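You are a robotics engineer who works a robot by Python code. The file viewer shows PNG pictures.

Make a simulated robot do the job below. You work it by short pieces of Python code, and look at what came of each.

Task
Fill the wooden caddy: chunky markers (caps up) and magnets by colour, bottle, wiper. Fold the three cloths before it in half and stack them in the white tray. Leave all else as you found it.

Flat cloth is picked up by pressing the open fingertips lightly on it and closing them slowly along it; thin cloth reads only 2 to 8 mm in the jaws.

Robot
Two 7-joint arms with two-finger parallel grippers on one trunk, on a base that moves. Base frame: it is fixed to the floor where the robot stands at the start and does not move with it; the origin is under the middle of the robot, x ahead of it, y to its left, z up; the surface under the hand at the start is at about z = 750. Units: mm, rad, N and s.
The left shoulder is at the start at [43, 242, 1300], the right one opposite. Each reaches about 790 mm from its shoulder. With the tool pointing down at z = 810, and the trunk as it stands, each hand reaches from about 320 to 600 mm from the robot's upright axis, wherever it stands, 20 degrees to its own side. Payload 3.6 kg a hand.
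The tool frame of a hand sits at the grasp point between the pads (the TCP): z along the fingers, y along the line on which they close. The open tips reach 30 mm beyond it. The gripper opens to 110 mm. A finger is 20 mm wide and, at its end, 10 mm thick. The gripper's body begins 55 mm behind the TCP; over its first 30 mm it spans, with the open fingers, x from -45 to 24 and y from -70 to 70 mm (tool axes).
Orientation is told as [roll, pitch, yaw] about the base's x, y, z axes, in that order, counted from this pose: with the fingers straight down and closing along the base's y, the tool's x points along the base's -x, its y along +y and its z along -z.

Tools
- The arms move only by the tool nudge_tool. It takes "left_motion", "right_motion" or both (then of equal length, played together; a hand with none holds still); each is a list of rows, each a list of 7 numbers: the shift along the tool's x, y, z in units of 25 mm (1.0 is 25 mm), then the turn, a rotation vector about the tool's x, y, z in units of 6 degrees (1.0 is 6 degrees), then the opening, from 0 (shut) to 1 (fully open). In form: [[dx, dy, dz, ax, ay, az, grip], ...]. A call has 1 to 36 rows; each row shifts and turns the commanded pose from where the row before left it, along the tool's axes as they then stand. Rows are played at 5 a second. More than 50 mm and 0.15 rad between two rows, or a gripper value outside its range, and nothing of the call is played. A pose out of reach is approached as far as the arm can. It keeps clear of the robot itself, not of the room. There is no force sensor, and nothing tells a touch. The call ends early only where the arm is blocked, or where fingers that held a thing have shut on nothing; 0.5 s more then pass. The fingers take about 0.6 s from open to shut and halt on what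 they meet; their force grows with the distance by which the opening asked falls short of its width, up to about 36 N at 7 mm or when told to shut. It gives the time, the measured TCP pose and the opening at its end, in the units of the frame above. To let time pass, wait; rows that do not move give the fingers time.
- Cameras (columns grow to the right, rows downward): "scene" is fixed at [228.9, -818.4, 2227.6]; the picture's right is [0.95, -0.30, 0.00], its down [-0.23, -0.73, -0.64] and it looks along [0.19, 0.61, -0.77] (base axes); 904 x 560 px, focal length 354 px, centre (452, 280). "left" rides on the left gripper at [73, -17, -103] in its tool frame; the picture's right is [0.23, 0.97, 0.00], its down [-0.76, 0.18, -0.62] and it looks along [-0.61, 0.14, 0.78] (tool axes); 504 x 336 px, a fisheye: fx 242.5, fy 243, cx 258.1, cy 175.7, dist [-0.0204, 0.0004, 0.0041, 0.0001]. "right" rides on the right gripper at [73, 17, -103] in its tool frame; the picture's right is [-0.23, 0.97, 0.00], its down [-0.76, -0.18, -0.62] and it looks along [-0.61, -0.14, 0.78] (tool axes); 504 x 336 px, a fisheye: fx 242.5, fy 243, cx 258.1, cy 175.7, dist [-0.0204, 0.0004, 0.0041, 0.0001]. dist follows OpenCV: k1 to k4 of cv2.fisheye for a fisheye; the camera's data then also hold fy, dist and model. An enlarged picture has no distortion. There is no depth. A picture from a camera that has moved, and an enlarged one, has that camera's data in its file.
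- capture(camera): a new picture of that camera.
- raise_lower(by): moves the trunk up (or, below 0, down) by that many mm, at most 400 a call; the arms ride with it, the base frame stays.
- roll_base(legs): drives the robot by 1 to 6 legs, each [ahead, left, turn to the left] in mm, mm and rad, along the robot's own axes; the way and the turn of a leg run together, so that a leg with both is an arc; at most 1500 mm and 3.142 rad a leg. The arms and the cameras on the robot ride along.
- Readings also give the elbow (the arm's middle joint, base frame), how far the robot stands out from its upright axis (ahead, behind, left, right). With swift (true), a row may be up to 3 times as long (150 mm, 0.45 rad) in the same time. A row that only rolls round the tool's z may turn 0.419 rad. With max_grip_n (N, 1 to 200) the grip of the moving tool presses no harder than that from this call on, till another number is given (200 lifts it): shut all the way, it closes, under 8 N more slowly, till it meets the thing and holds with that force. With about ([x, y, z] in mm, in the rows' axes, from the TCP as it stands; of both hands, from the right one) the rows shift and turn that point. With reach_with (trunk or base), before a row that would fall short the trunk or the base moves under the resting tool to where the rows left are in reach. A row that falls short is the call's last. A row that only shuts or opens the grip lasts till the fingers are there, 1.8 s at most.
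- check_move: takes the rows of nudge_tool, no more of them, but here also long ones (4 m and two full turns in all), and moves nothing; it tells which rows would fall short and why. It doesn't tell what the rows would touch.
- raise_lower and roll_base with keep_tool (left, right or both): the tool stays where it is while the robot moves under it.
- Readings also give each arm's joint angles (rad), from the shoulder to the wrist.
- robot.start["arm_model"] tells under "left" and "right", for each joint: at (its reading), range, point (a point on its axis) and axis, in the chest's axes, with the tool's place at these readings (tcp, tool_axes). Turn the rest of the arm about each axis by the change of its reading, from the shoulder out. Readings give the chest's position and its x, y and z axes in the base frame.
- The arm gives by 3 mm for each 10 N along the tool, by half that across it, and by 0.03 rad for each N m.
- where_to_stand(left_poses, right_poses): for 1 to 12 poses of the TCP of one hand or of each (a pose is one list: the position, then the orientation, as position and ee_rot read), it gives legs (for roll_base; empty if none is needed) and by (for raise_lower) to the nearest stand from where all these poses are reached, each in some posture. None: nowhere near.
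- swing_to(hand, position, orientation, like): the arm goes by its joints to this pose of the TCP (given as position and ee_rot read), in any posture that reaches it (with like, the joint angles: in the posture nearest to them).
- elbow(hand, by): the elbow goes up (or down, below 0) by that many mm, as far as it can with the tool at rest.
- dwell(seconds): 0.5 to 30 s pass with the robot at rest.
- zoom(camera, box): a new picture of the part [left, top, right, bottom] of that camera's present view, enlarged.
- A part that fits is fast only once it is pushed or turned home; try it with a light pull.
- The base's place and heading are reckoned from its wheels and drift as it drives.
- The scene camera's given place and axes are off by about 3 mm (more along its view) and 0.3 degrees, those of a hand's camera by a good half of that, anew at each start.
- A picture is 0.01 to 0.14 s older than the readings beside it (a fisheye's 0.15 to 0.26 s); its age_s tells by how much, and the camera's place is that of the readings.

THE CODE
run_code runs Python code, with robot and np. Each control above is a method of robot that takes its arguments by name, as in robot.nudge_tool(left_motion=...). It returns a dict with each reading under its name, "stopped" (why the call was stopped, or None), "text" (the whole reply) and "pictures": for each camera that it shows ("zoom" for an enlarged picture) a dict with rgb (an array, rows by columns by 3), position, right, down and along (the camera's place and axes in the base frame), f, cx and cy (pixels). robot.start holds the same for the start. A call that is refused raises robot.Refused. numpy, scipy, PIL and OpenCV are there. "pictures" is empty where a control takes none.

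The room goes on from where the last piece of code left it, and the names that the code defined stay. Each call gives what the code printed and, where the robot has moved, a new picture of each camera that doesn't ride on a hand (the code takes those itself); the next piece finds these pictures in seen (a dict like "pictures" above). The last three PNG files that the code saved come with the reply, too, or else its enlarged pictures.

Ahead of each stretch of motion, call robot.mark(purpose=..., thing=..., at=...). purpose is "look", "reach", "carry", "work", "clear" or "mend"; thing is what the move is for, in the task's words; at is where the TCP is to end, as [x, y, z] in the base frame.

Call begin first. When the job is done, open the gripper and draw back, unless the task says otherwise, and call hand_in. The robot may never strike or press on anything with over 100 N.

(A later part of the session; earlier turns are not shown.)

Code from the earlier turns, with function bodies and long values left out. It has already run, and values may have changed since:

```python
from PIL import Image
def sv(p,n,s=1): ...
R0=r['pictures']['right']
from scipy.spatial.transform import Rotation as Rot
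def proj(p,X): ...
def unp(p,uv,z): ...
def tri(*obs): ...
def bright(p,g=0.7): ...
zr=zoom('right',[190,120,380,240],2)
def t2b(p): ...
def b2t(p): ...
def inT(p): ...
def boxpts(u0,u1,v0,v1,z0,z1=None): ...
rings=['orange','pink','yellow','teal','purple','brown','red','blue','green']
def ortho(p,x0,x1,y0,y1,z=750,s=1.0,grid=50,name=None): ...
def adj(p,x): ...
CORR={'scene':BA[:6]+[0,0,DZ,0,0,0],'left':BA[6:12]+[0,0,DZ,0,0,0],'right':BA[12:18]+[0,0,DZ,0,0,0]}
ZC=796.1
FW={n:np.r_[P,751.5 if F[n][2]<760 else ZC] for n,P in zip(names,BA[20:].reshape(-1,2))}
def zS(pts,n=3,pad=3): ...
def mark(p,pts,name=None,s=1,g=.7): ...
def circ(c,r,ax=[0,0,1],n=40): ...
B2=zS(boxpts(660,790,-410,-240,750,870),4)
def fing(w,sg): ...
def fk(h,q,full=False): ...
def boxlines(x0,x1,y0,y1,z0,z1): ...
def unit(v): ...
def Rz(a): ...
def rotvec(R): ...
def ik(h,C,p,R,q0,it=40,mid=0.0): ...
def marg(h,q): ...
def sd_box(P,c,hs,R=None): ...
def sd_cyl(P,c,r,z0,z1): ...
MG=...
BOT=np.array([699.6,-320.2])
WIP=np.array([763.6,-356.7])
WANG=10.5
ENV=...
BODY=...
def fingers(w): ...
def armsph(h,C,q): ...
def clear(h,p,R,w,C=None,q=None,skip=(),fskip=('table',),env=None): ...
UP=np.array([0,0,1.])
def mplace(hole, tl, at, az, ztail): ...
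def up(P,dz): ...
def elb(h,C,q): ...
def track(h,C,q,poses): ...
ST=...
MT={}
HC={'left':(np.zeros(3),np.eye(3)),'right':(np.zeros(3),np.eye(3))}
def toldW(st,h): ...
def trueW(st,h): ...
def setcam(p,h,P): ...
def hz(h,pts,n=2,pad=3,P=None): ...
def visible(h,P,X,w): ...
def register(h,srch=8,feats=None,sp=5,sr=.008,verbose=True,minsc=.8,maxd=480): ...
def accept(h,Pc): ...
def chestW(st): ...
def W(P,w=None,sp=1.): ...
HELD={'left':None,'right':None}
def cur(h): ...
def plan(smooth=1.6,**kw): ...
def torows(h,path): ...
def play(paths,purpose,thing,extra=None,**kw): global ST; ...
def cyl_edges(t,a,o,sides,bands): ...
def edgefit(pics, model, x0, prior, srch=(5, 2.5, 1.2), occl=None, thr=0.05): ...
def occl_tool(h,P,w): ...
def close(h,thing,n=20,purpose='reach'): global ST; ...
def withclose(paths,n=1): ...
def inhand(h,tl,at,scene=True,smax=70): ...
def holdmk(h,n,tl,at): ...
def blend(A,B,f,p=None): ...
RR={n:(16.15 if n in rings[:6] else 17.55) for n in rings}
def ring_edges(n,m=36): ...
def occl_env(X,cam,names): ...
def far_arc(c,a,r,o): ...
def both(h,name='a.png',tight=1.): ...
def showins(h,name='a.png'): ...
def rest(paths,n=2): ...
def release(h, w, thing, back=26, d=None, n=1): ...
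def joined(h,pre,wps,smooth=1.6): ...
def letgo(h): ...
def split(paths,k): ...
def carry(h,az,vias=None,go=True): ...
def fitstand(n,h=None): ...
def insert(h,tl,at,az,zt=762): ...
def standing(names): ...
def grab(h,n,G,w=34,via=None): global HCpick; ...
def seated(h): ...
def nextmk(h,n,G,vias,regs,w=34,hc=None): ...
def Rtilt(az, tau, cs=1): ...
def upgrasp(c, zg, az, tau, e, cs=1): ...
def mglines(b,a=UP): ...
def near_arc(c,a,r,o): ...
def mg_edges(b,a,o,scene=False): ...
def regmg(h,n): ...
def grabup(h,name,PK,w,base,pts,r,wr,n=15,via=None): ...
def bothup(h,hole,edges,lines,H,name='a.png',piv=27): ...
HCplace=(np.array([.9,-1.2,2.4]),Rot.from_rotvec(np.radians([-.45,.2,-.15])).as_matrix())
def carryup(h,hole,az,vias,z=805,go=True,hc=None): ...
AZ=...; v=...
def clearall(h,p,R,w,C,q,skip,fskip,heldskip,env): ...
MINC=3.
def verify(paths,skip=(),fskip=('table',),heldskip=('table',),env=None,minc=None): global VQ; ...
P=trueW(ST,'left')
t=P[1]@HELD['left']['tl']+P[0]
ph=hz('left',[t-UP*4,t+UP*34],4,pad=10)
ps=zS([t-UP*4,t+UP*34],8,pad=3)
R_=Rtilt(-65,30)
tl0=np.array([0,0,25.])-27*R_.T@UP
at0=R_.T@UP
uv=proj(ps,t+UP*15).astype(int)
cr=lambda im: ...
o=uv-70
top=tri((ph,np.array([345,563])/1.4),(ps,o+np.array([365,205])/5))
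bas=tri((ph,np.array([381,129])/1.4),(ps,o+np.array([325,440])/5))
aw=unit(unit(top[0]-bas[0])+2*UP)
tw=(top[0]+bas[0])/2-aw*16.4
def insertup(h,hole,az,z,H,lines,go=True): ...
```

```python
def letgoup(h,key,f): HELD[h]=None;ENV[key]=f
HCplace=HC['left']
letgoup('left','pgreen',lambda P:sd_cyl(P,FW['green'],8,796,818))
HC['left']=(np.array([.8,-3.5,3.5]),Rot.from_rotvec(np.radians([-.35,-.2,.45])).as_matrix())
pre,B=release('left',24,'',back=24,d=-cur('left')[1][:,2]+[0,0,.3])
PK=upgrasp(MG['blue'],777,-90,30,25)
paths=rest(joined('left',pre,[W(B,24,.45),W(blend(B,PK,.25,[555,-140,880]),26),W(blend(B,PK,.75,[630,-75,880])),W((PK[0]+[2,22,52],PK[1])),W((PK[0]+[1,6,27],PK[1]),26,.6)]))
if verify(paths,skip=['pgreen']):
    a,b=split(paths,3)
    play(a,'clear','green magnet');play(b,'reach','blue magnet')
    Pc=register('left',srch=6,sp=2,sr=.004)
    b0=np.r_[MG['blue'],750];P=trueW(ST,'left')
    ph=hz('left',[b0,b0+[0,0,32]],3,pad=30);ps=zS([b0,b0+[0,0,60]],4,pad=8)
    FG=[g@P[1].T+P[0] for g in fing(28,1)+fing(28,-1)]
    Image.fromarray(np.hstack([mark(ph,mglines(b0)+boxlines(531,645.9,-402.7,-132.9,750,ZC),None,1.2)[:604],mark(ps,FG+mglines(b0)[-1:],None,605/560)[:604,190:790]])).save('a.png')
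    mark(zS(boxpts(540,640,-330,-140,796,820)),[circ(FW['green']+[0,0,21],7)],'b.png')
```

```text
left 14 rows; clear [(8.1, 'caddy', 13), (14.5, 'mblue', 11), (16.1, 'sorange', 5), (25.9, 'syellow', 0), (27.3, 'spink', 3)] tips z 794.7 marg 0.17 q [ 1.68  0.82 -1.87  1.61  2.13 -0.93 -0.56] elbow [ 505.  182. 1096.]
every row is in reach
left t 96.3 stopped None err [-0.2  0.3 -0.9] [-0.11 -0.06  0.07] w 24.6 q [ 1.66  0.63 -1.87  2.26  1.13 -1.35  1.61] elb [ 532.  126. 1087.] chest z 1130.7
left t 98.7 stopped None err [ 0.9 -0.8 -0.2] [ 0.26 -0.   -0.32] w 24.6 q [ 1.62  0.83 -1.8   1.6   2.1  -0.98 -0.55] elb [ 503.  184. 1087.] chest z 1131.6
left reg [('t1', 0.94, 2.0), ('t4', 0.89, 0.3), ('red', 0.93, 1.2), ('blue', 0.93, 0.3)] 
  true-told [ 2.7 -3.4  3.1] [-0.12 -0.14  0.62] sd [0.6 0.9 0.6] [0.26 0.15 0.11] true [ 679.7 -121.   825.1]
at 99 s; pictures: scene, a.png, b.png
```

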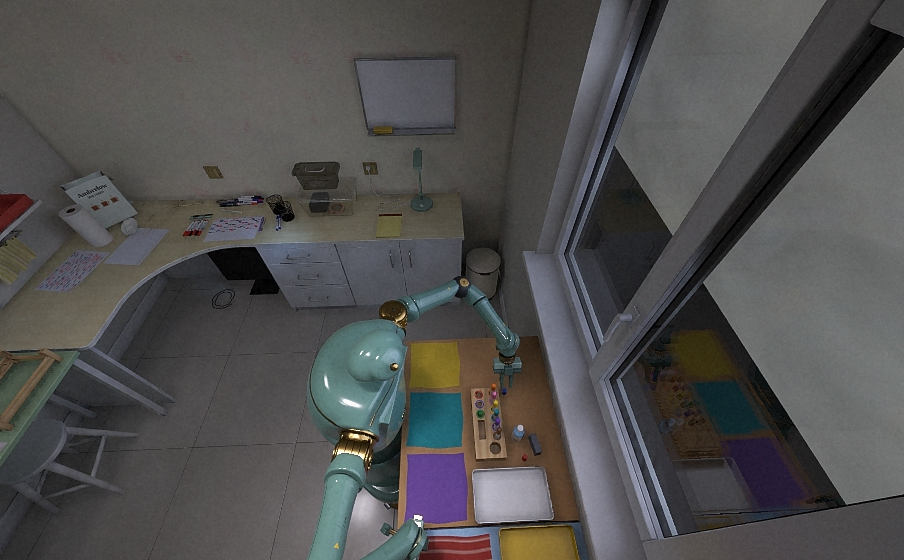

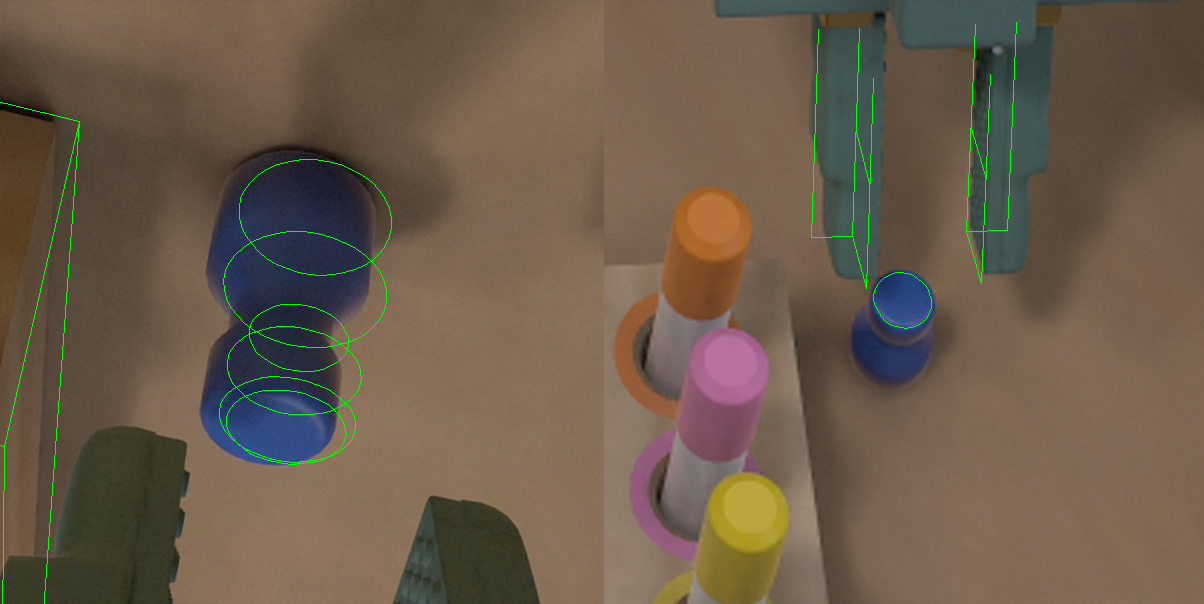

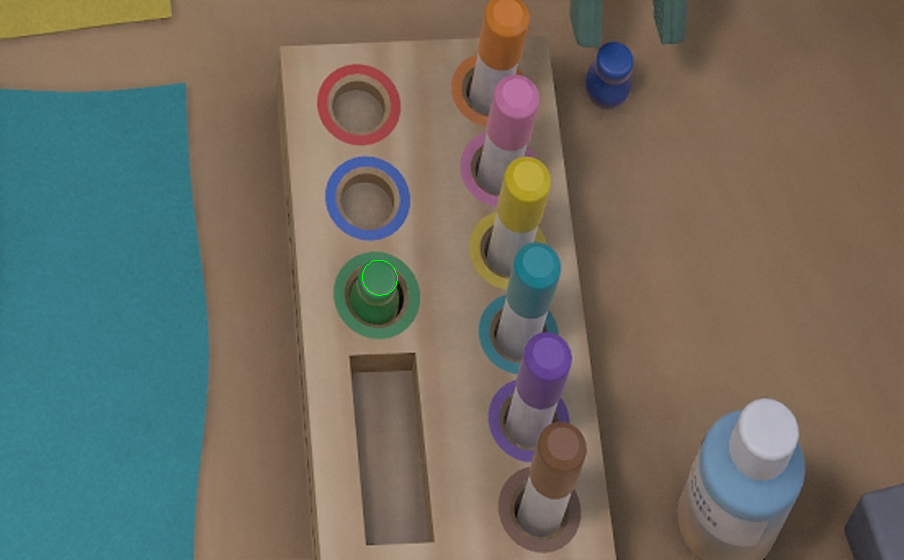

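```python
accept('left',Pc)
def showup(h,lines,H):
    P=trueW(ST,h);t=P[1]@HELD[h]['tl']+P[0];a=P[1]@HELD[h]['at']
    global ph,ps,o_,Pm
    ph=hz(h,[t-UP*4,t+UP*(H+2)],4,pad=10);ps=zS([t-UP*4,t+UP*H],8,pad=3);Pm=P
    uv=proj(ps,t+UP*H/2).astype(int);o_=uv-70;cr=lambda im:im[(uv[1]-70)*5:(uv[1]+70)*5,(uv[0]-70)*5:(uv[0]+70)*5]
    L=lines(t,a)
    Image.fromarray(np.hstack([mark(ph,L,None,1.4,.55)[:700],cr(mark(ps,[L[0],L[-1]],None,5,.55))])).save('a.png')
def regrings(h):
    P=trueW(ST,h);w=ST[h+'_gripper_width']
    rs=[n for n in rings if any(visible(h,P,FW[n]+[x,y,0],w) for x,y in((12,0),(0,12),(0,-12),(-12,0)))]
    pics=[hz(h,boxpts(FW[n][0]-20,FW[n][0]+20,FW[n][1]-20,FW[n][1]+20,ZC),1,pad=3) for n in rs]
    PP=lambda x:(P[0]+x[:3],Rot.from_rotvec(x[3:]).as_matrix()@P[1]);RE=[ring_edges(n) for n in rs]
    ot=occl_tool(h,P,w);st=[k for k in ENV if k[0] in 'sp' and k!='sill']
    def oc(i,X,cam):
        if ot(i,X,cam) or occl_env(X,cam,st): return True
        if HELD[h]:
            S=X+np.arange(2,160,2.5)[:,None]*unit(cam['position']-X);hp=HELD[h]['pts']@P[1].T+P[0]
            return min(np.linalg.norm(S-c,axis=1).min() for c in hp)<HELD[h]['r']+5
        return False
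    x,inf=edgefit(pics,lambda x,i:(setcam(pics[i],h,PP(x)),RE[i]),np.zeros(6),np.array([2.5]*3+[.005]*3),srch=(3.5,2.5,1.5,1.2),occl=oc)
    accept(h,PP(x));print('regrings',rs,inf['n'],inf['med'],x[:3].round(1),np.degrees(x[3:]).round(2),'HC',HC[h][0].round(1),np.degrees(rotvec(HC[h][1])).round(2))
if grabup('left',('mblue','blue magnet','blue'),PK,24.6,np.r_[MG['blue'],750],[9,16,24],10,(12,17.5)):
    AZ=-50
    v=lambda c,PL:[W((c[0]+[2,8,35],c[1]),0,.5),W(blend(c,PL,.15,[668,-90,872])),W(blend(c,PL,.55,[605,-80,882])),W(blend(c,PL,.9,[550,-130,878]))]
    if carryup('left',FW['blue'],AZ,v,hc=HCplace):
        regrings('left');showup('left',mglines,32);print(Pm[1]@HELD['left']['tl']+Pm[0]-FW['blue'])
```

```text
left 5 rows; clear [(5.9, 'caddy', 3), (26.2, 'sorange', 3)] tips z 767.7 marg 0.76 q [ 1.57  0.8  -1.81  1.56  2.06 -0.91 -0.57] elbow [ 506.  175. 1074.]
every row is in reach
left t 101.2 stopped None err [-0.3  0.2 -0.3] [0.08 0.21 0.28] w 14.4 q [ 1.59  0.8  -1.84  1.57  2.08 -0.9  -0.58] elb [ 505.  177. 1076.] chest z 1130.6
left 13 rows; clear [(7.9, 'held:caddy', 12), (10.5, 'caddy', 0), (19.7, 'pgreen', 10), (22.0, 'held:pgreen', 10), (26.9, 'spink', 9)] tips z 772.3 marg 0.15 q [ 1.76  0.72 -1.97  2.28  1.11 -1.16  1.43] elbow [ 521.  155. 1111.]
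every row is in reach
left t 104.0 stopped None err [-0.   0.  -0.4] [ 0.17 -0.2  -0.49] w 14.4 q [ 1.7   0.74 -1.92  2.28  1.12 -1.21  1.41] elb [ 519.  159. 1099.] chest z 1130.7
regrings ['orange', 'pink', 'teal', 'brown', 'red', 'blue', 'green'] [26, 20, 0, 16, 36, 25, 18] 0.04 [-0.1  0.5  0.5] [ 0.09 -0.38  0.13] HC [ 0.8 -1.5  2. ] [-0.51  0.14  0.1 ]
[0.346 0.692 9.025]
at 104 s; pictures: scene, a.png
```

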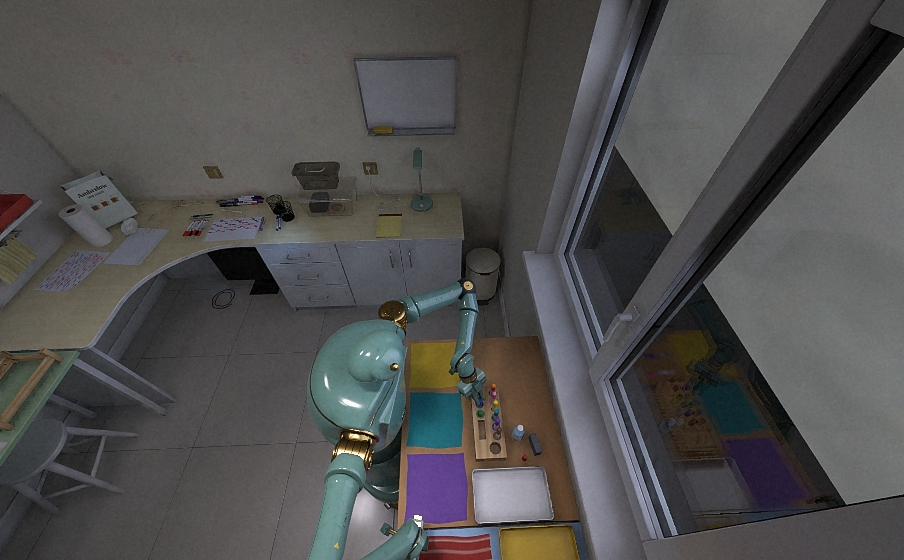

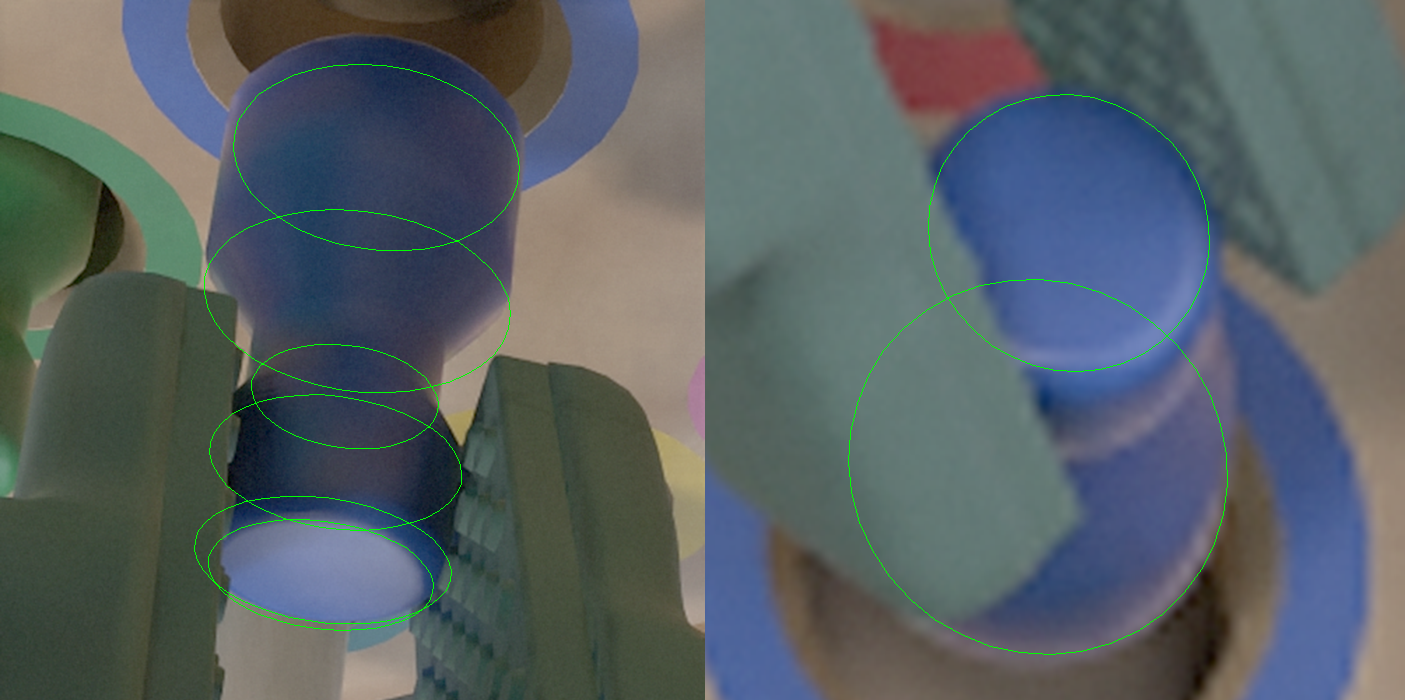

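```python
print(insertup('left',FW['blue'],AZ,786.5,32,mglines))
Pc=register('right',srch=8,sp=4,sr=.008);accept('right',Pc)
TS=zS(boxpts(505,800,-610,-420,750,790),4);sv(bright(TS),'b.png',1.5)
TR=adj(inT(robot.start and R0),CORR['right']);
q=dict(zr);TR2=adj(inT(q),CORR['right'])
ortho(bright(TR),480,640,-640,-400,z=780,s=4,grid=20,name='c.png')
```

```text
left 5 rows; clear [(7.8, 'caddy', 4), (13.5, 'pgreen', 4), (22.0, 'held:pgreen', 2), (26.8, 'spink', 0), (27.0, 'sorange', 4)] tips z 803.9 marg 0.24 q [ 1.65  0.73 -1.92  2.25  1.07 -1.18  1.41] elbow [ 518.  157. 1087.]
every row is in reach
left t 105.3 stopped None err [-0.4  0.1  0.5] [-0.31  0.11  0.16] w 14.4 q [ 1.65  0.74 -1.92  2.26  1.06 -1.19  1.42] elb [ 518.  159. 1086.] chest z 1130.7
base [-0.5 -0.1 -9.1] [0.002 0.005 1.   ]
True
right reg [('t2', 0.94, 1.9), ('p1', 0.98, 1.2), ('p4', 1.0, 0.2), ('c4', 0.91, 0.6)] 
  true-told [ 1.5 -2.3 -2.4] [0.01 0.28 0.45] sd [0.7 0.6 2.6] [0.35 0.46 0.1 ] true [ 316.6 -651.2  842.9]
at 105 s; pictures: scene, a.png, b.png, c.png
```

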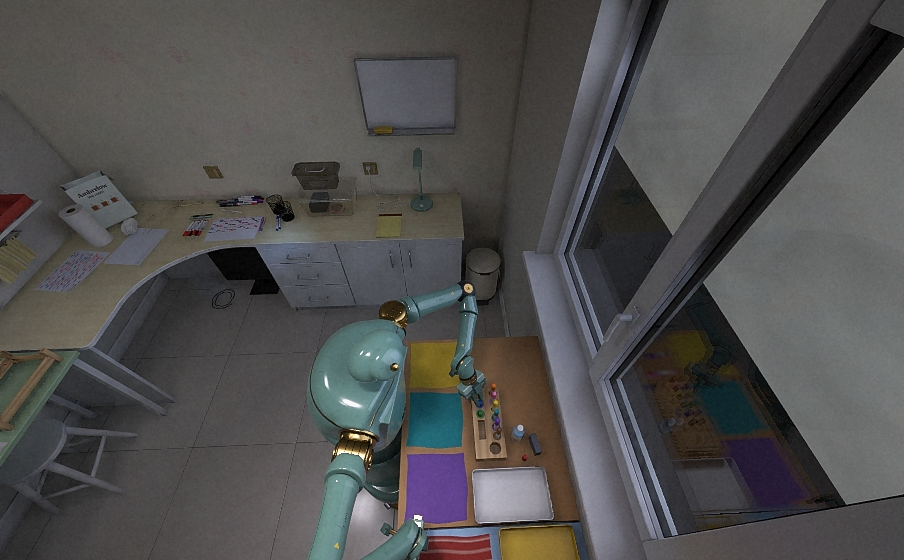

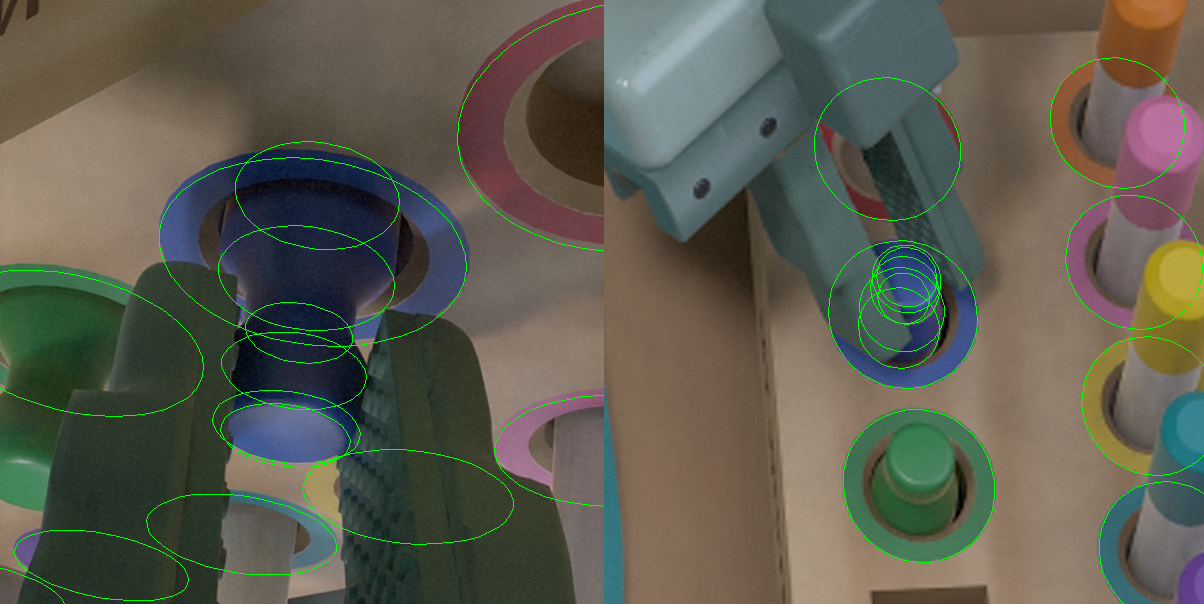

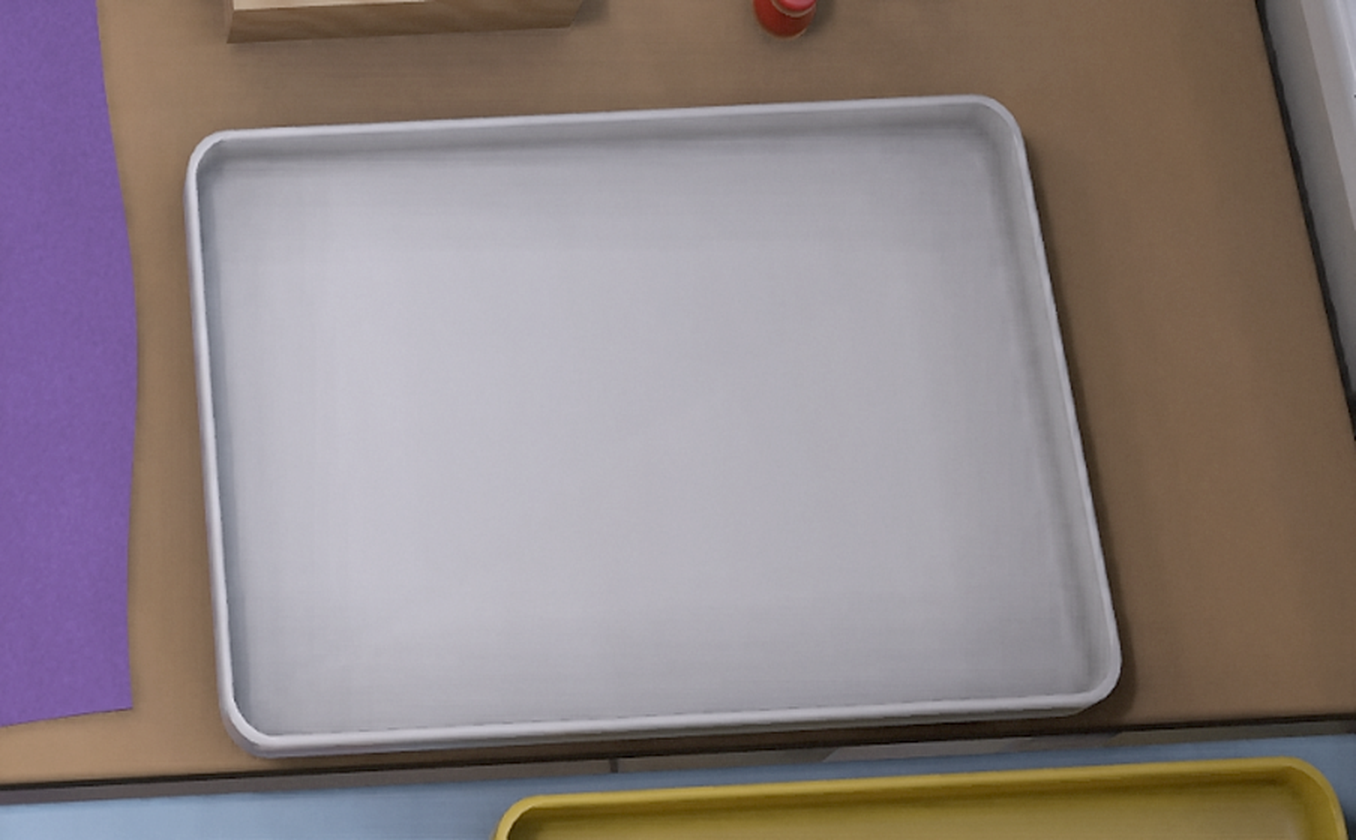

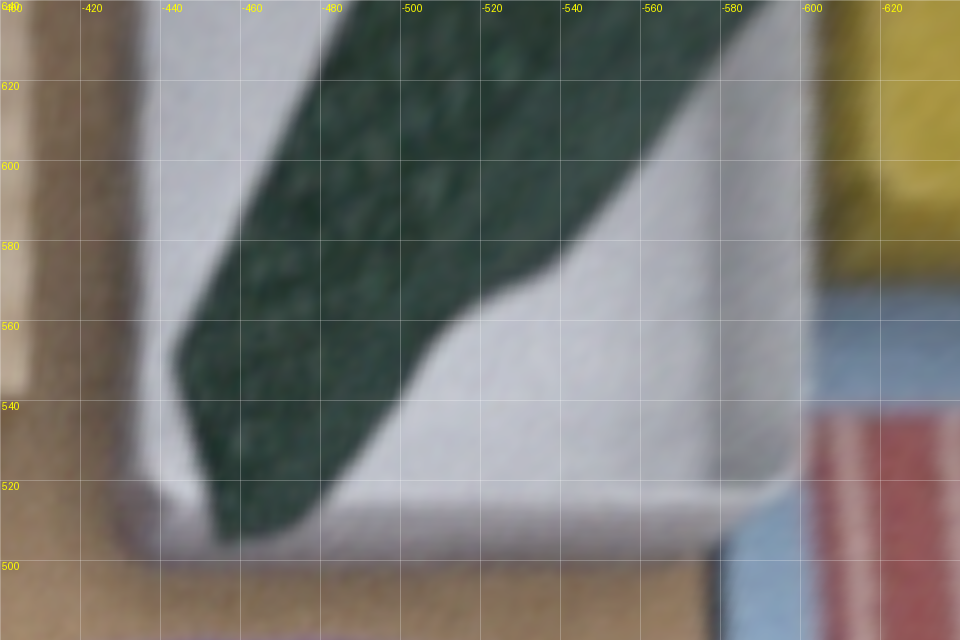

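```python
print([unp(TS,np.array(x)/1.5,780).round(1) for x in((186,200),(222,700),(240,131),(960,95),(1024,145),(1120,650),(1060,704),(280,745))])
def traysd(P):
    d=sd_box(P*[1,1,0],np.array([648.5,-518,0]),np.array([133,81.5,1000]));d=np.maximum(np.abs(d)-2.5,0)
    return np.hypot(d,np.maximum(P[:,2]-781,0))
ENV['tray']=traysd
HCplace=HC['left']
letgoup('left','pblue',lambda P:sd_cyl(P,FW['blue'],8,796,818))
pre,B=release('left',24,'',back=24,d=-cur('left')[1][:,2]+[0,0,.3])
paths=joined('left',pre,[W(B,24,.45)],1.)
if verify(paths,skip=['pblue']): play(paths,'clear','blue magnet')
PK=upgrasp(MG['red'],777,8,30,25);cR=cur('right');cL=cur('left');PARK=(np.array([520,10,880.]),Rtilt(-80,5))
paths=rest(plan(right=[W(blend(cR,PK,.5,[500,-520,885]),60),W((PK[0]+[-22,-6,55],PK[1]),27),W((PK[0]+[-6,-1,27],PK[1]),27,.6)],
               left=[W(blend(cL,PARK,.7,[520,-45,885]),44),W(PARK,44),W(PARK,44)]))
if verify(paths):
    play(paths,'reach','red magnet')
    Pc=register('right',srch=8,sp=3,sr=.006)
    if Pc: accept('right',Pc)
    def showat(h,b0,lines,H):
        P=trueW(ST,h);w=ST[h+'_gripper_width']+2
        global ph,ps
        ph=hz(h,[b0,b0+[0,0,H]],3,pad=30);ps=zS([b0,b0+[0,0,H+30]],4,pad=8)
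        FG=[g@P[1].T+P[0] for g in fing(w,1)+fing(w,-1)]
        Image.fromarray(np.hstack([mark(ph,lines(b0)+boxlines(531,645.9,-402.7,-132.9,750,ZC),None,1.2)[:604],mark(ps,FG+lines(b0)[-1:],None,605/560)[:604,190:790]])).save('a.png')
    showat('right',np.r_[MG['red'],750],mglines,32)
```

```text
[array([ 512.2, -453.7,  780. ]), array([ 512.4, -586.9,  780. ]), array([ 531.1, -434.7,  780. ]), array([ 765.3, -434.3,  780. ]), array([ 782.9, -449.6,  780. ]), array([ 782.8, -586. ,  780. ]), array([ 761.9, -598.6,  780. ]), array([ 528.6, -598.7,  780. ])]
left 4 rows; clear [(8.2, 'caddy', 0), (12.2, 'pgreen', 0), (23.2, 'spink', 0), (27.4, 'sorange', 0), (34.6, 'syellow', 0)] tips z 804.3 marg 0.2 q [ 1.71  0.77 -1.91  2.31  1.13 -1.21  1.42] elbow [ 514.  168. 1100.]
every row is in reach
left t 106.8 stopped None err [-0.2  0.9 -0.1] [-0. -0.  0.] w 24.6 q [ 1.72  0.77 -1.93  2.32  1.12 -1.21  1.43] elb [ 514.  167. 1103.] chest z 1130.5
 ik miss 8 0.011
 ik miss 9 0.205
 ik miss 10 0.453
 ik miss 11 0.622
 ik miss 12 0.676
 ik miss 13 0.676
 ik miss 14 0.676
right 15 rows; clear [(15.0, 'mred', 12), (16.5, 'tray', 14), (28.4, 'sbrown', 14), (29.9, 'bottle', 12), (32.7, 'caddy', 9)] tips z 794.7 marg 0.02 q [-1.13  2.55  0.92  1.62  1.28 -0.8   1.49] elbow [ 392. -661. 1173.]
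left 15 rows; clear [(18.2, 'pblue', 0), (31.8, 'caddy', 0), (32.5, 'spink', 0), (34.7, 'sorange', 1), (37.0, 'pgreen', 0)] tips z 827.9 marg 0.1 q [ 2.07  1.27 -2.13  2.36  1.87 -1.46  0.28] elbow [ 406.  282. 1145.]
right hand would fall short: row 10, 11, 12, 13 (row 10: joint 1, 2 at its end (1 is at the shoulder); short by 19.0 mm and 0.017 rad; another posture of the arm reaches the last pose; with reach_with the robot looks for a place from which the rows are in reach)
at 107 s; pictures: scene
```

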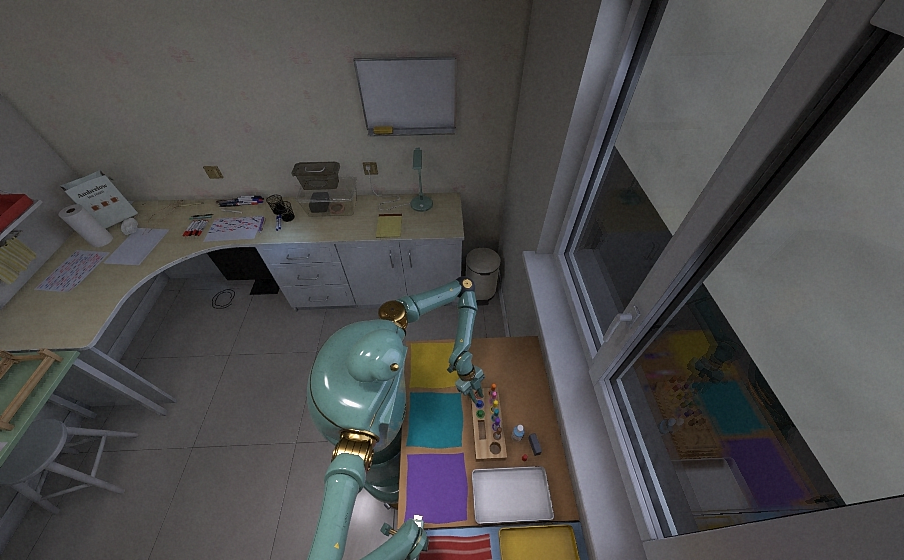

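```python
C=chestW(ST);q0=np.array(ST['right_joint angles'])
VIA=(PK[0]+[-50,-25,95],PK[1])
for qs in([1.5,.6,-1.6,1.5,1.9,-1.3,1.6],[1.1,.9,-1.1,1.7,1.7,-1.3,1.5]):
    q1,e=ik('right',C,*VIA,qs,it=80,mid=1);print(q1.round(2),e,elb('right',C,q1).round())
    for f in np.linspace(0,1,9):
        q=q0+(q1-q0)*f;x,R=fk('right',q);x=C[1]@x+C[0];R=C[1]@R
        print('  ',x.round(),clear('right',x,R,110,C,q,fskip=()),elb('right',C,q).round())
```

```text
[ 1.67  0.65 -1.66  1.84  1.39 -1.34  1.39] 6.126285710126208e-08 [ 388. -669. 1096.]
   [ 315. -648.  846.] (65.6, 'table') [ 148. -748. 1250.]
   [ 340. -653.  831.] (45.2, 'table') [ 120. -762. 1202.]
   [ 374. -643.  814.] (22.8, 'table') [ 115. -770. 1148.]
   [ 416. -621.  801.] (5.1, 'table') [ 133. -771. 1098.]
   [ 465. -588.  797.] (-2.2, 'table') [ 171. -766. 1060.]
   [ 517. -547.  804.] (0.0, 'tray') [ 223. -753. 1038.]
   [ 567. -504.  823.] (25.6, 'table') [ 282. -732. 1038.]
   [ 614. -463.  853.] (34.8, 'caddy') [ 340. -704. 1058.]
   [ 655. -426.  894.] (33.8, 'sbrown') [ 388. -669. 1096.]
[ 1.36  0.62 -1.26  1.84  1.36 -1.62  1.33] 1.1611415498508893e-07 [ 376. -660. 1027.]
   [ 315. -648.  846.] (65.6, 'table') [ 148. -748. 1250.]
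   [ 342. -654.  832.] (47.7, 'table') [ 124. -763. 1201.]
   [ 376. -650.  817.] (28.8, 'table') [ 119. -770. 1147.]
   [ 417. -634.  804.] (13.3, 'table') [ 133. -771. 1095.]
   [ 464. -607.  799.] (6.1, 'table') [ 165. -764. 1051.]
   [ 515. -571.  805.] (6.8, 'tray') [ 211. -749. 1020.]
   [ 567. -527.  822.] (10.3, 'tray') [ 265. -727. 1005.]
   [ 615. -478.  852.] (32.9, 'caddy') [ 322. -697. 1007.]
   [ 655. -426.  894.] (33.8, 'sbrown') [ 376. -660. 1027.]
at 107 s; pictures: none, as the robot has not moved
```

```python
def swivel(h,C,q,dz):
    P=(C[1]@fk(h,q)[0]+C[0],C[1]@fk(h,q)[1]);z1=elb(h,C,q)[2]+dz
    for i in range(200):
        x,Rr,Pj,A=fk(h,q,True);J=np.vstack([np.cross(A,x-Pj).T/200,A.T]);n=np.linalg.svd(J)[2][-1]
        s=np.sign((elb(h,C,q+n*.01)[2]-elb(h,C,q)[2])*dz);q,_=ik(h,C,*P,q+s*n*.03)
        if (elb(h,C,q)[2]-z1)*dz>0: break
    return q
for dz in(-60,-100,-140):
    q=swivel('right',C,q0,dz);t=track('right',C,q,[p[:2] for p in paths['right']])
    print(dz,q.round(2),None if t is None else (round(t['m'],2),t['Q'][-1].round(2),elb('right',C,t['Q'][-1]).round()))
```

```text
-60 [ 0.57  1.84 -0.92  2.43  1.66 -1.22  1.09] (np.float64(0.09), array([ 1.  ,  0.31, -0.86,  1.54,  1.04, -1.68,  1.02]), array([ 370., -573.,  928.]))
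-100 [ 1.19  1.78 -1.45  2.43  1.7  -1.41  1.11] (np.float64(0.09), array([ 1.29,  0.45, -1.3 ,  1.54,  1.18, -1.43,  1.18]), array([ 395., -615.,  996.]))
-140 [ 1.87  1.8  -2.05  2.43  1.75 -1.61  1.14] (np.float64(0.09), array([ 1.66,  0.45, -1.85,  1.54,  1.29, -1.07,  1.33]), array([ 423., -619., 1087.]))
at 107 s; pictures: none, as the robot has not moved
```

```python
robot.mark(purpose='reach',thing='red magnet',at=list(map(float,t2b(PK[0]))))
ST=robot.elbow(hand='right',by=-130);print(ST['stopped'],ST['right_joint angles'],b2t(ST['right_elbow']).round(),toldW(ST,'right')[0].round(1))
cR=cur('right');cL=cur('left');PARK=(np.array([545,10,872.]),Rtilt(-80,5))
paths=rest(plan(right=[W(blend(cR,PK,.5,[500,-520,885]),60),W((PK[0]+[-22,-6,55],PK[1]),27),W((PK[0]+[-6,-1,27],PK[1]),27,.6)],
               left=[W(blend(cL,PARK,.7,[535,-45,880]),44),W(PARK,44),W(PARK,44)]))
def showat(h,b0,lines,H):
    P=trueW(ST,h);w=ST[h+'_gripper_width']+2
    global ph,ps
    ph=hz(h,[b0,b0+[0,0,H]],3,pad=30);ps=zS([b0,b0+[0,0,H+30]],4,pad=8)
    FG=[g@P[1].T+P[0] for g in fing(w,1)+fing(w,-1)]
    Image.fromarray(np.hstack([mark(ph,lines(b0)+boxlines(531,645.9,-402.7,-132.9,750,ZC),None,1.2)[:604],mark(ps,FG+lines(b0)[-1:],None,605/560)[:604,190:790]])).save('a.png')
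if verify(paths):
    play(paths,'reach','red magnet')
    Pc=register('right',srch=8,sp=3,sr=.006)
    if Pc: accept('right',Pc)
    showat('right',np.r_[MG['red'],750],mglines,32)
```

```text
None [1.553, 1.784, -1.77, 2.429, 1.723, -1.503, 1.119] [  64. -759. 1130.] [ 315.3 -649.4  845.2]
right 15 rows; clear [(15.0, 'mred', 12), (16.5, 'tray', 14), (28.4, 'sbrown', 14), (29.9, 'bottle', 12), (32.8, 'caddy', 9)] tips z 794.7 marg 0.09 q [ 1.49  0.47 -1.6   1.54  1.25 -1.24  1.26] elbow [ 411. -623. 1045.]
left 15 rows; clear [(17.4, 'pblue', 0), (31.1, 'sorange', 1), (31.5, 'spink', 0), (31.6, 'caddy', 0), (36.3, 'pgreen', 0)] tips z 827.7 marg 0.15 q [ 2.04  1.22 -2.12  2.26  1.87 -1.42  0.21] elbow [ 418.  274. 1146.]
every row is in reach
right t 112.2 stopped None err [-0.8  2.  -2.6] [-0.23  0.22  0.37] w 27.9 q [ 1.52  0.47 -1.64  1.56  1.25 -1.24  1.3 ] elb [ 413. -621. 1050.] chest z 1130.7
left t 112.2 stopped None err [-0.1 -0.7  0.4] [-0.05 -0.07  0.47] w 43.5 q [ 2.03  1.23 -2.12  2.27  1.86 -1.43  0.24] elb [ 418.  274. 1145.] chest z 1130.7
no features ['brown', 'c2']
at 112 s; pictures: scene, a.png
```

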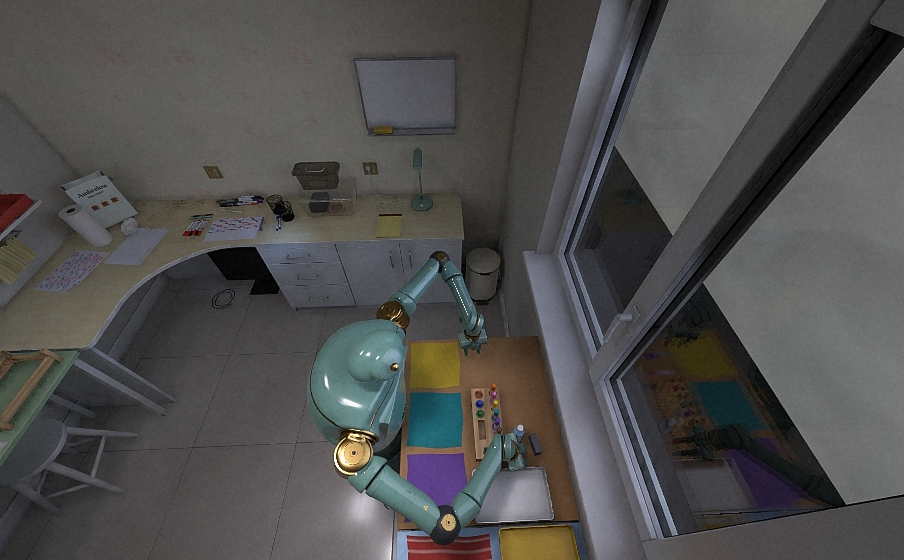

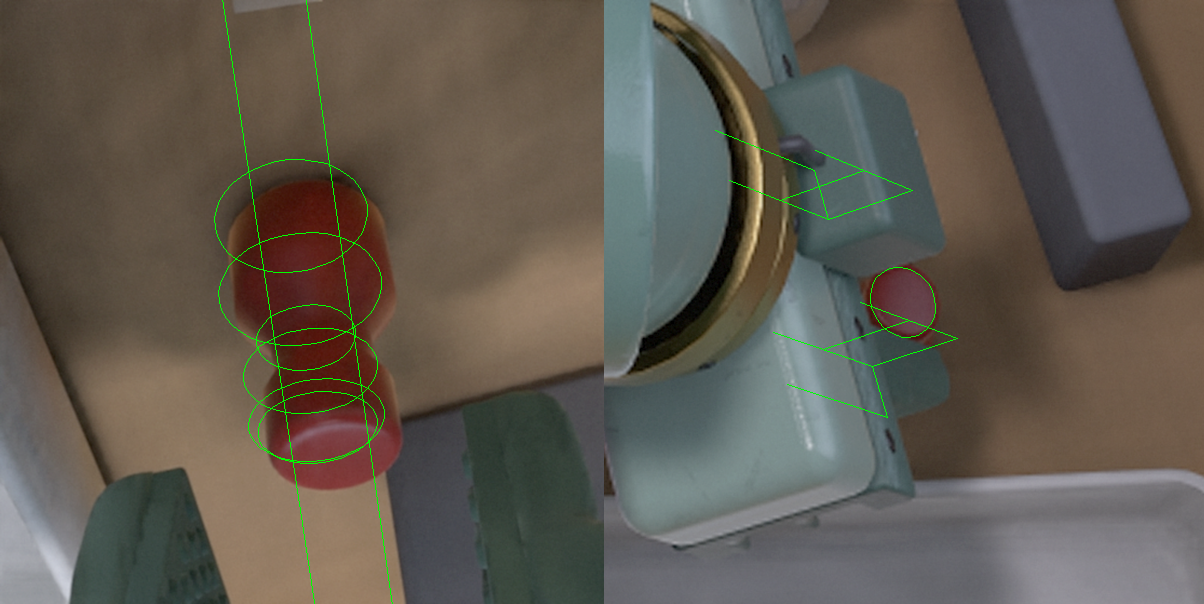

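```python
def bot_edges(b,a,o,scene=False):
    return cyl_edges(b,a,o,[(12,70,20),(90,111,12)],[])+far_arc(b+a*114,a,11.8,o)
def botlines(b,a=UP): return [circ(b+a*z,r,a) for z,r in((1,19.5),(75,20),(87,12),(114,12))]
WH=np.array([11.5,34.5,43.])
def wip_edges(c,R,o,skip_bottom=False):
    # silhouette edges of the box; c = centre of its bottom
    E=[];hs=WH*[1,1,.5];m=c+R[:,2]*hs[2];ol=R.T@(o-m)
    for ax in range(3):
        i,j=[k for k in range(3) if k!=ax]
        for si in(-1,1):
            for sj in(-1,1):
                vi=ol[i]*si>hs[i];vj=ol[j]*sj>hs[j]
                for t in np.linspace(-.8,.8,9):
                    p=np.zeros(3);p[ax]=t*hs[ax];p[i]=si*(hs[i]-.4);p[j]=sj*(hs[j]-.4)
                    E.append((m+R@p,R[:,ax],vi!=vj))
    return E
def wiplines(c,R): return [g@R.T+c for g in boxlines(-WH[0],WH[0],-WH[1],WH[1],0,WH[2])]
def silh(c,R,o):
    E=wip_edges(c,R,o);return [i for i,e in enumerate(E) if e[2]]
idx=silh(np.r_[WIP,750],Rz(WANG),B2['position']);WH0=WH.copy()
def model(x,i):
    WH[:]=WH0+x[3:6];E=wip_edges(np.r_[WIP+x[:2],750],Rz(WANG+x[2]),B2['position']);return B2,[E[k][:2] for k in idx]
x,inf=edgefit([B2],model,np.zeros(6),np.array([2,2,2,1,1,3.]),srch=(2.5,1.5,1.2));model(x,0);WIP=WIP+x[:2];WANG+=x[2];print('wiper',WIP,WANG,WH,inf)
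x,inf=edgefit([B2],lambda x,i:(B2,bot_edges(np.r_[BOT+x,750],UP,B2['position'])),np.zeros(2),np.array([2,2.]),srch=(2.5,1.5,1.2));BOT=BOT+x;print('bottle',BOT,inf)
def regobj(h,objs,sp=3,sr=.004,srch=(5,3,2,1.2)):
    P=trueW(ST,h);w=ST[h+'_gripper_width'];o=P[0]+P[1]@MT[h][0];pics=[];fs=[]
    for k in objs:
        if k=='bottle': b=np.r_[BOT,750];pts=[b,b+[0,0,115]];f=lambda o,b=b:bot_edges(b,UP,o)
        elif k=='wiper':
            b=np.r_[WIP,750];pts=np.vstack(wiplines(b,Rz(WANG)));ix=silh(b,Rz(WANG),o);f=lambda o,b=b,ix=ix:[e[:2] for j,e in enumerate(wip_edges(b,Rz(WANG),o)) if j in ix]
        elif k in rings: b=FW[k];pts=boxpts(b[0]-18,b[0]+18,b[1]-18,b[1]+18,ZC);f=lambda o,k=k:ring_edges(k)
        elif k=='bhole':
            pts=boxpts(BH[0]-25,BH[0]+25,BH[1]-25,BH[1]+25,ZC);f=lambda o:[(BH+23*np.array([np.cos(t),np.sin(t),0]),np.array([-np.sin(t),np.cos(t),0])) for t in np.linspace(0,6.28,36)]
        elif k=='slot':
            pts=boxpts(549,576,-336,-263,ZC);f=lambda o:[(np.array([u,v,ZC]),np.array([0,1.,0])) for u in(549.4,575.85) for v in np.linspace(-332,-267,14)]+[(np.array([u,v,ZC]),np.array([1.,0,0])) for v in(-335.65,-263.) for u in np.linspace(552,573,8)]
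        else: b=np.r_[MG[k[1:]],750];pts=[b,b+[0,0,32]];f=lambda o,b=b:mg_edges(b,UP,o)
        pics.append(hz(h,pts,2,pad=22));fs.append(f)
    PP=lambda x:(P[0]+x[:3],Rot.from_rotvec(x[3:]).as_matrix()@P[1])
    def model(x,i): cam=setcam(pics[i],h,PP(x));return cam,fs[i](cam['position'])
    ot=occl_tool(h,P,w)
    def oc(i,X,cam):
        if ot(i,X,cam) or occl_env(X,cam,[k for k in ENV if k not in(objs[i],'table','wall','sill','window') and not(k=='caddy' and X[2]==ZC)]): return True
        if HELD[h]:
            S=X+np.arange(2,160,2.5)[:,None]*unit(cam['position']-X);hp=HELD[h]['pts']@P[1].T+P[0]
            return min(np.linalg.norm(S-c,axis=1).min() for c in hp)<HELD[h]['r']+4
        return False
    x,inf=edgefit(pics,model,np.zeros(6),np.array([sp]*3+[sr]*3),srch=srch,occl=oc)
    accept(h,PP(x));print('regobj',inf['n'],inf['med'],x[:3].round(1),np.degrees(x[3:]).round(2),'sd',inf['sd'][:3].round(1),'HC',HC[h][0].round(1),np.degrees(rotvec(HC[h][1])).round(2))
    Image.fromarray(np.hstack([mark(model(x,i)[0],[np.array([e[0]-e[1]*.7,e[0]+e[1]*.7]) for e in model(x,i)[1]],None,1.,.55) for i in range(min(3,len(pics)))])).save('a.png')
regobj('right',['mred','wiper','bottle'])
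```

```text
wiper [ 763.366 -356.789] 10.760692477900356 [11.451 34.422 47.144] {'n': [54], 'med': 0.07, 'sd': array([0.113, 0.119, 0.25 , 0.104, 0.08 , 0.722])}
bottle [ 699.583 -319.992] {'n': [76], 'med': 0.13, 'sd': array([0.078, 0.106])}
regobj [54, 45, 48] 0.24 [-4.2 -2.8 -3.6] [ 1.66 -2.21 -1.14] sd [0.2 0.2 0.3] HC [-2.7 -5.1 -6.1] [ 1.66 -1.93 -0.69]
at 112 s; pictures: a.png
```

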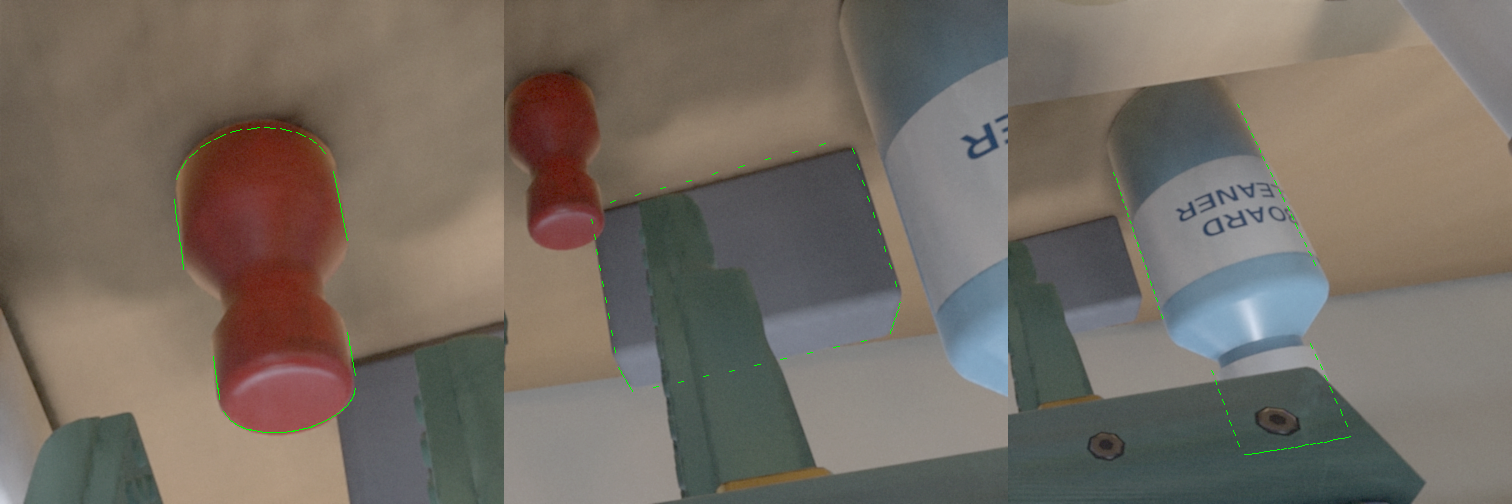

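```python
HC['right']=(np.array([-1.5,-4,-4.]),Rot.from_rotvec(np.radians([0,.1,.35])).as_matrix())
P=trueW(ST,'right');o=P[0]+P[1]@MT['right'][0];w=ST['right_gripper_width']
b0=np.r_[MG['red'],750];bw=np.r_[WIP,750];bb=np.r_[BOT,750];WH[:]=[11.5,34.5,44];WH0=WH.copy()
pics=[hz('right',[b0,b0+[0,0,32]],2,pad=22),hz('right',np.vstack(wiplines(bw,Rz(WANG))),2,pad=22),hz('right',[bb,bb+[0,0,90]],2,pad=22),B2]
ix=silh(bw,Rz(WANG),o)
PP=lambda x:(P[0]+x[:3],Rot.from_rotvec(x[3:6]).as_matrix()@P[1])
def model(x,i):
    cam=B2 if i==3 else setcam(pics[i],'right',PP(x));oo=cam['position']
    if i==0: return cam,cyl_edges(b0,UP,oo,[(2,11,10),(3.5,11,10),(25,30.5,8),(26.5,30.5,8)],[])+near_arc(b0+[0,0,.8+x[12]],UP,9.8,oo)+far_arc(b0+UP*31.2,UP,7.8,oo)
    if i==2: return cam,cyl_edges(bb,UP,oo,[(25,70,20)],[])
    WH[:]=WH0+x[9:12]-[0,0,x[12]];E=wip_edges(np.r_[WIP+x[6:8],750+x[12]],Rz(WANG+x[8]),oo);return cam,[E[k][:2] for k in(idx if i==3 else ix)]
ot=occl_tool('right',P,w)
x,inf=edgefit(pics,model,np.zeros(13),np.array([3,3,3,.001,.001,.001,1,1,1,.5,.5,2,1.5]),srch=(4,3,2,1.2),occl=lambda i,X,cam:i<3 and(ot(i,X,cam) or (i==1 and occl_env(X,cam,['mred']))))
print(x[:3],np.degrees(x[3:6]),x[6:],inf['n'],inf['med'],inf['sd'][[0,1,2,11,12]])
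Image.fromarray(np.hstack([mark(model(x,i)[0],[np.array([e[0]-e[1]*.7,e[0]+e[1]*.7]) for e in model(x,i)[1]],None,1.,.55) for i in range(3)])).save('a.png')
```

```text
[ 1.361 -0.392 -1.895] [ 0.662 -0.003 -0.495] [ 0.575  0.674 -0.463  0.17   0.241 -0.852 -1.257] [54, 41, 32, 54] 0.12 [0.196 0.176 0.169 0.271 0.172]
at 112 s; pictures: a.png
```

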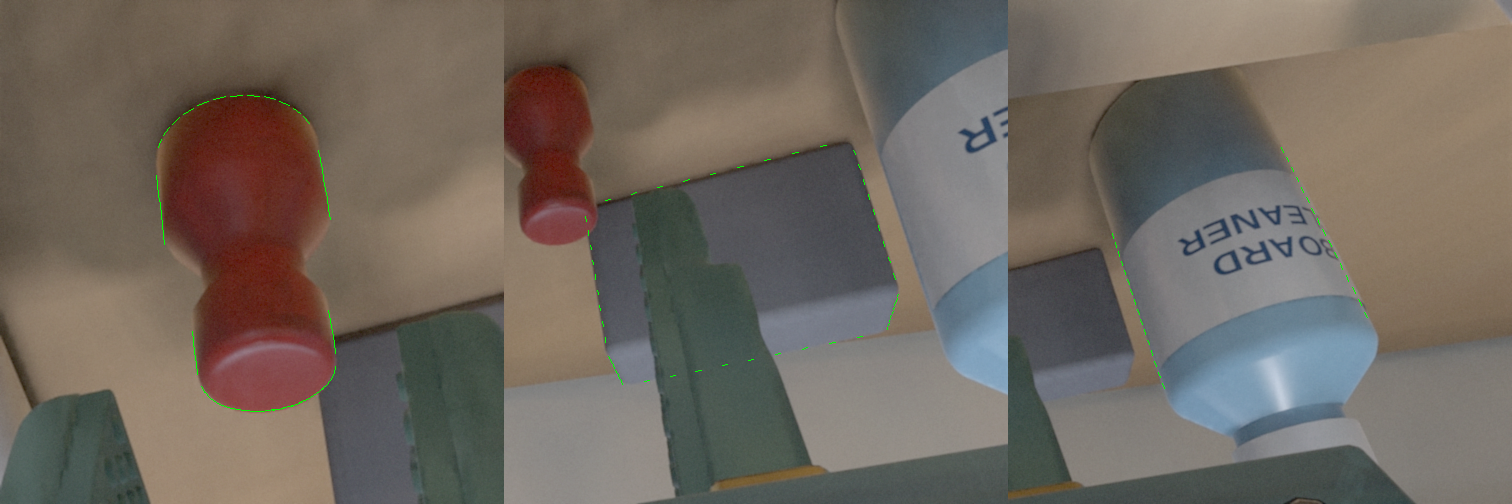

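```python
accept('right',PP(x));model(x,1);WIP=WIP+x[6:8];WANG+=x[8];ZT=748.7;print(WIP,WANG,WH)
ENV['wiper']=lambda P:sd_box(P,np.r_[WIP,771],np.array([11.7,34.7,22.3]),Rz(WANG))
if grabup('right',('mred','red magnet','red'),PK,27.9,np.r_[MG['red'],750],[9,16,24],10,(12,17.5)):
    AZ=25
    v=lambda c,PL:[W((c[0]+[-4,-1,35],c[1]),0,.5),W(blend(c,PL,.1,[650,-415,885])),W(blend(c,PL,.4,[545,-370,890])),W(blend(c,PL,.95,[540,-195,890]))]
    if carryup('right',FW['red'],AZ,v,z=808):
        regrings('right');showup('right',mglines,32);print(Pm[1]@HELD['right']['tl']+Pm[0]-FW['red'])
```

```text
[ 763.941 -356.114] 10.297370512238167 [11.67  34.741 44.405]
right 4 rows; clear [(8.7, 'tray', 2), (19.1, 'bottle', 2), (26.1, 'sbrown', 1), (29.8, 'wiper', 2), (35.5, 'caddy', 3)] tips z 767.7 marg 0.84 q [ 1.47  0.44 -1.64  1.46  1.2  -1.16  1.24] elbow [ 414. -614. 1036.]
every row is in reach
right t 114.3 stopped None err [ 0.1 -0.1  0.8] [-0.01 -0.08 -0.2 ] w 14.7 q [ 1.48  0.43 -1.64  1.48  1.21 -1.19  1.26] elb [ 416. -612. 1038.] chest z 1130.7
right 15 rows; clear [(10.9, 'held:caddy', 12), (15.6, 'tray', 0), (16.2, 'pblue', 14), (16.8, 'held:pblue', 10), (19.5, 'bottle', 0)] tips z 775.5 marg 0.29 q [ 1.54  0.03 -1.71  1.83  1.27 -1.58  1.76] elbow [ 459. -493. 1052.]
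every row is in reach
right t 117.4 stopped None err [-0.5 -0.1 -0.5] [ 0.1  -0.11 -0.12] w 14.4 q [ 1.57  0.01 -1.72  1.82  1.3  -1.59  1.78] elb [ 461. -488. 1061.] chest z 1130.8
regrings ['orange', 'pink', 'yellow', 'teal', 'purple', 'brown', 'red', 'blue', 'green'] [0, 16, 22, 20, 21, 24, 21, 21, 20] 0.48 [-0.9  1.7  2.7] [-0.13  1.47  0.03] HC [-1.1 -2.6 -3.2] [ 0.53  1.56 -0.12]
[-2.641  1.651 13.811]
at 117 s; pictures: scene, a.png
```

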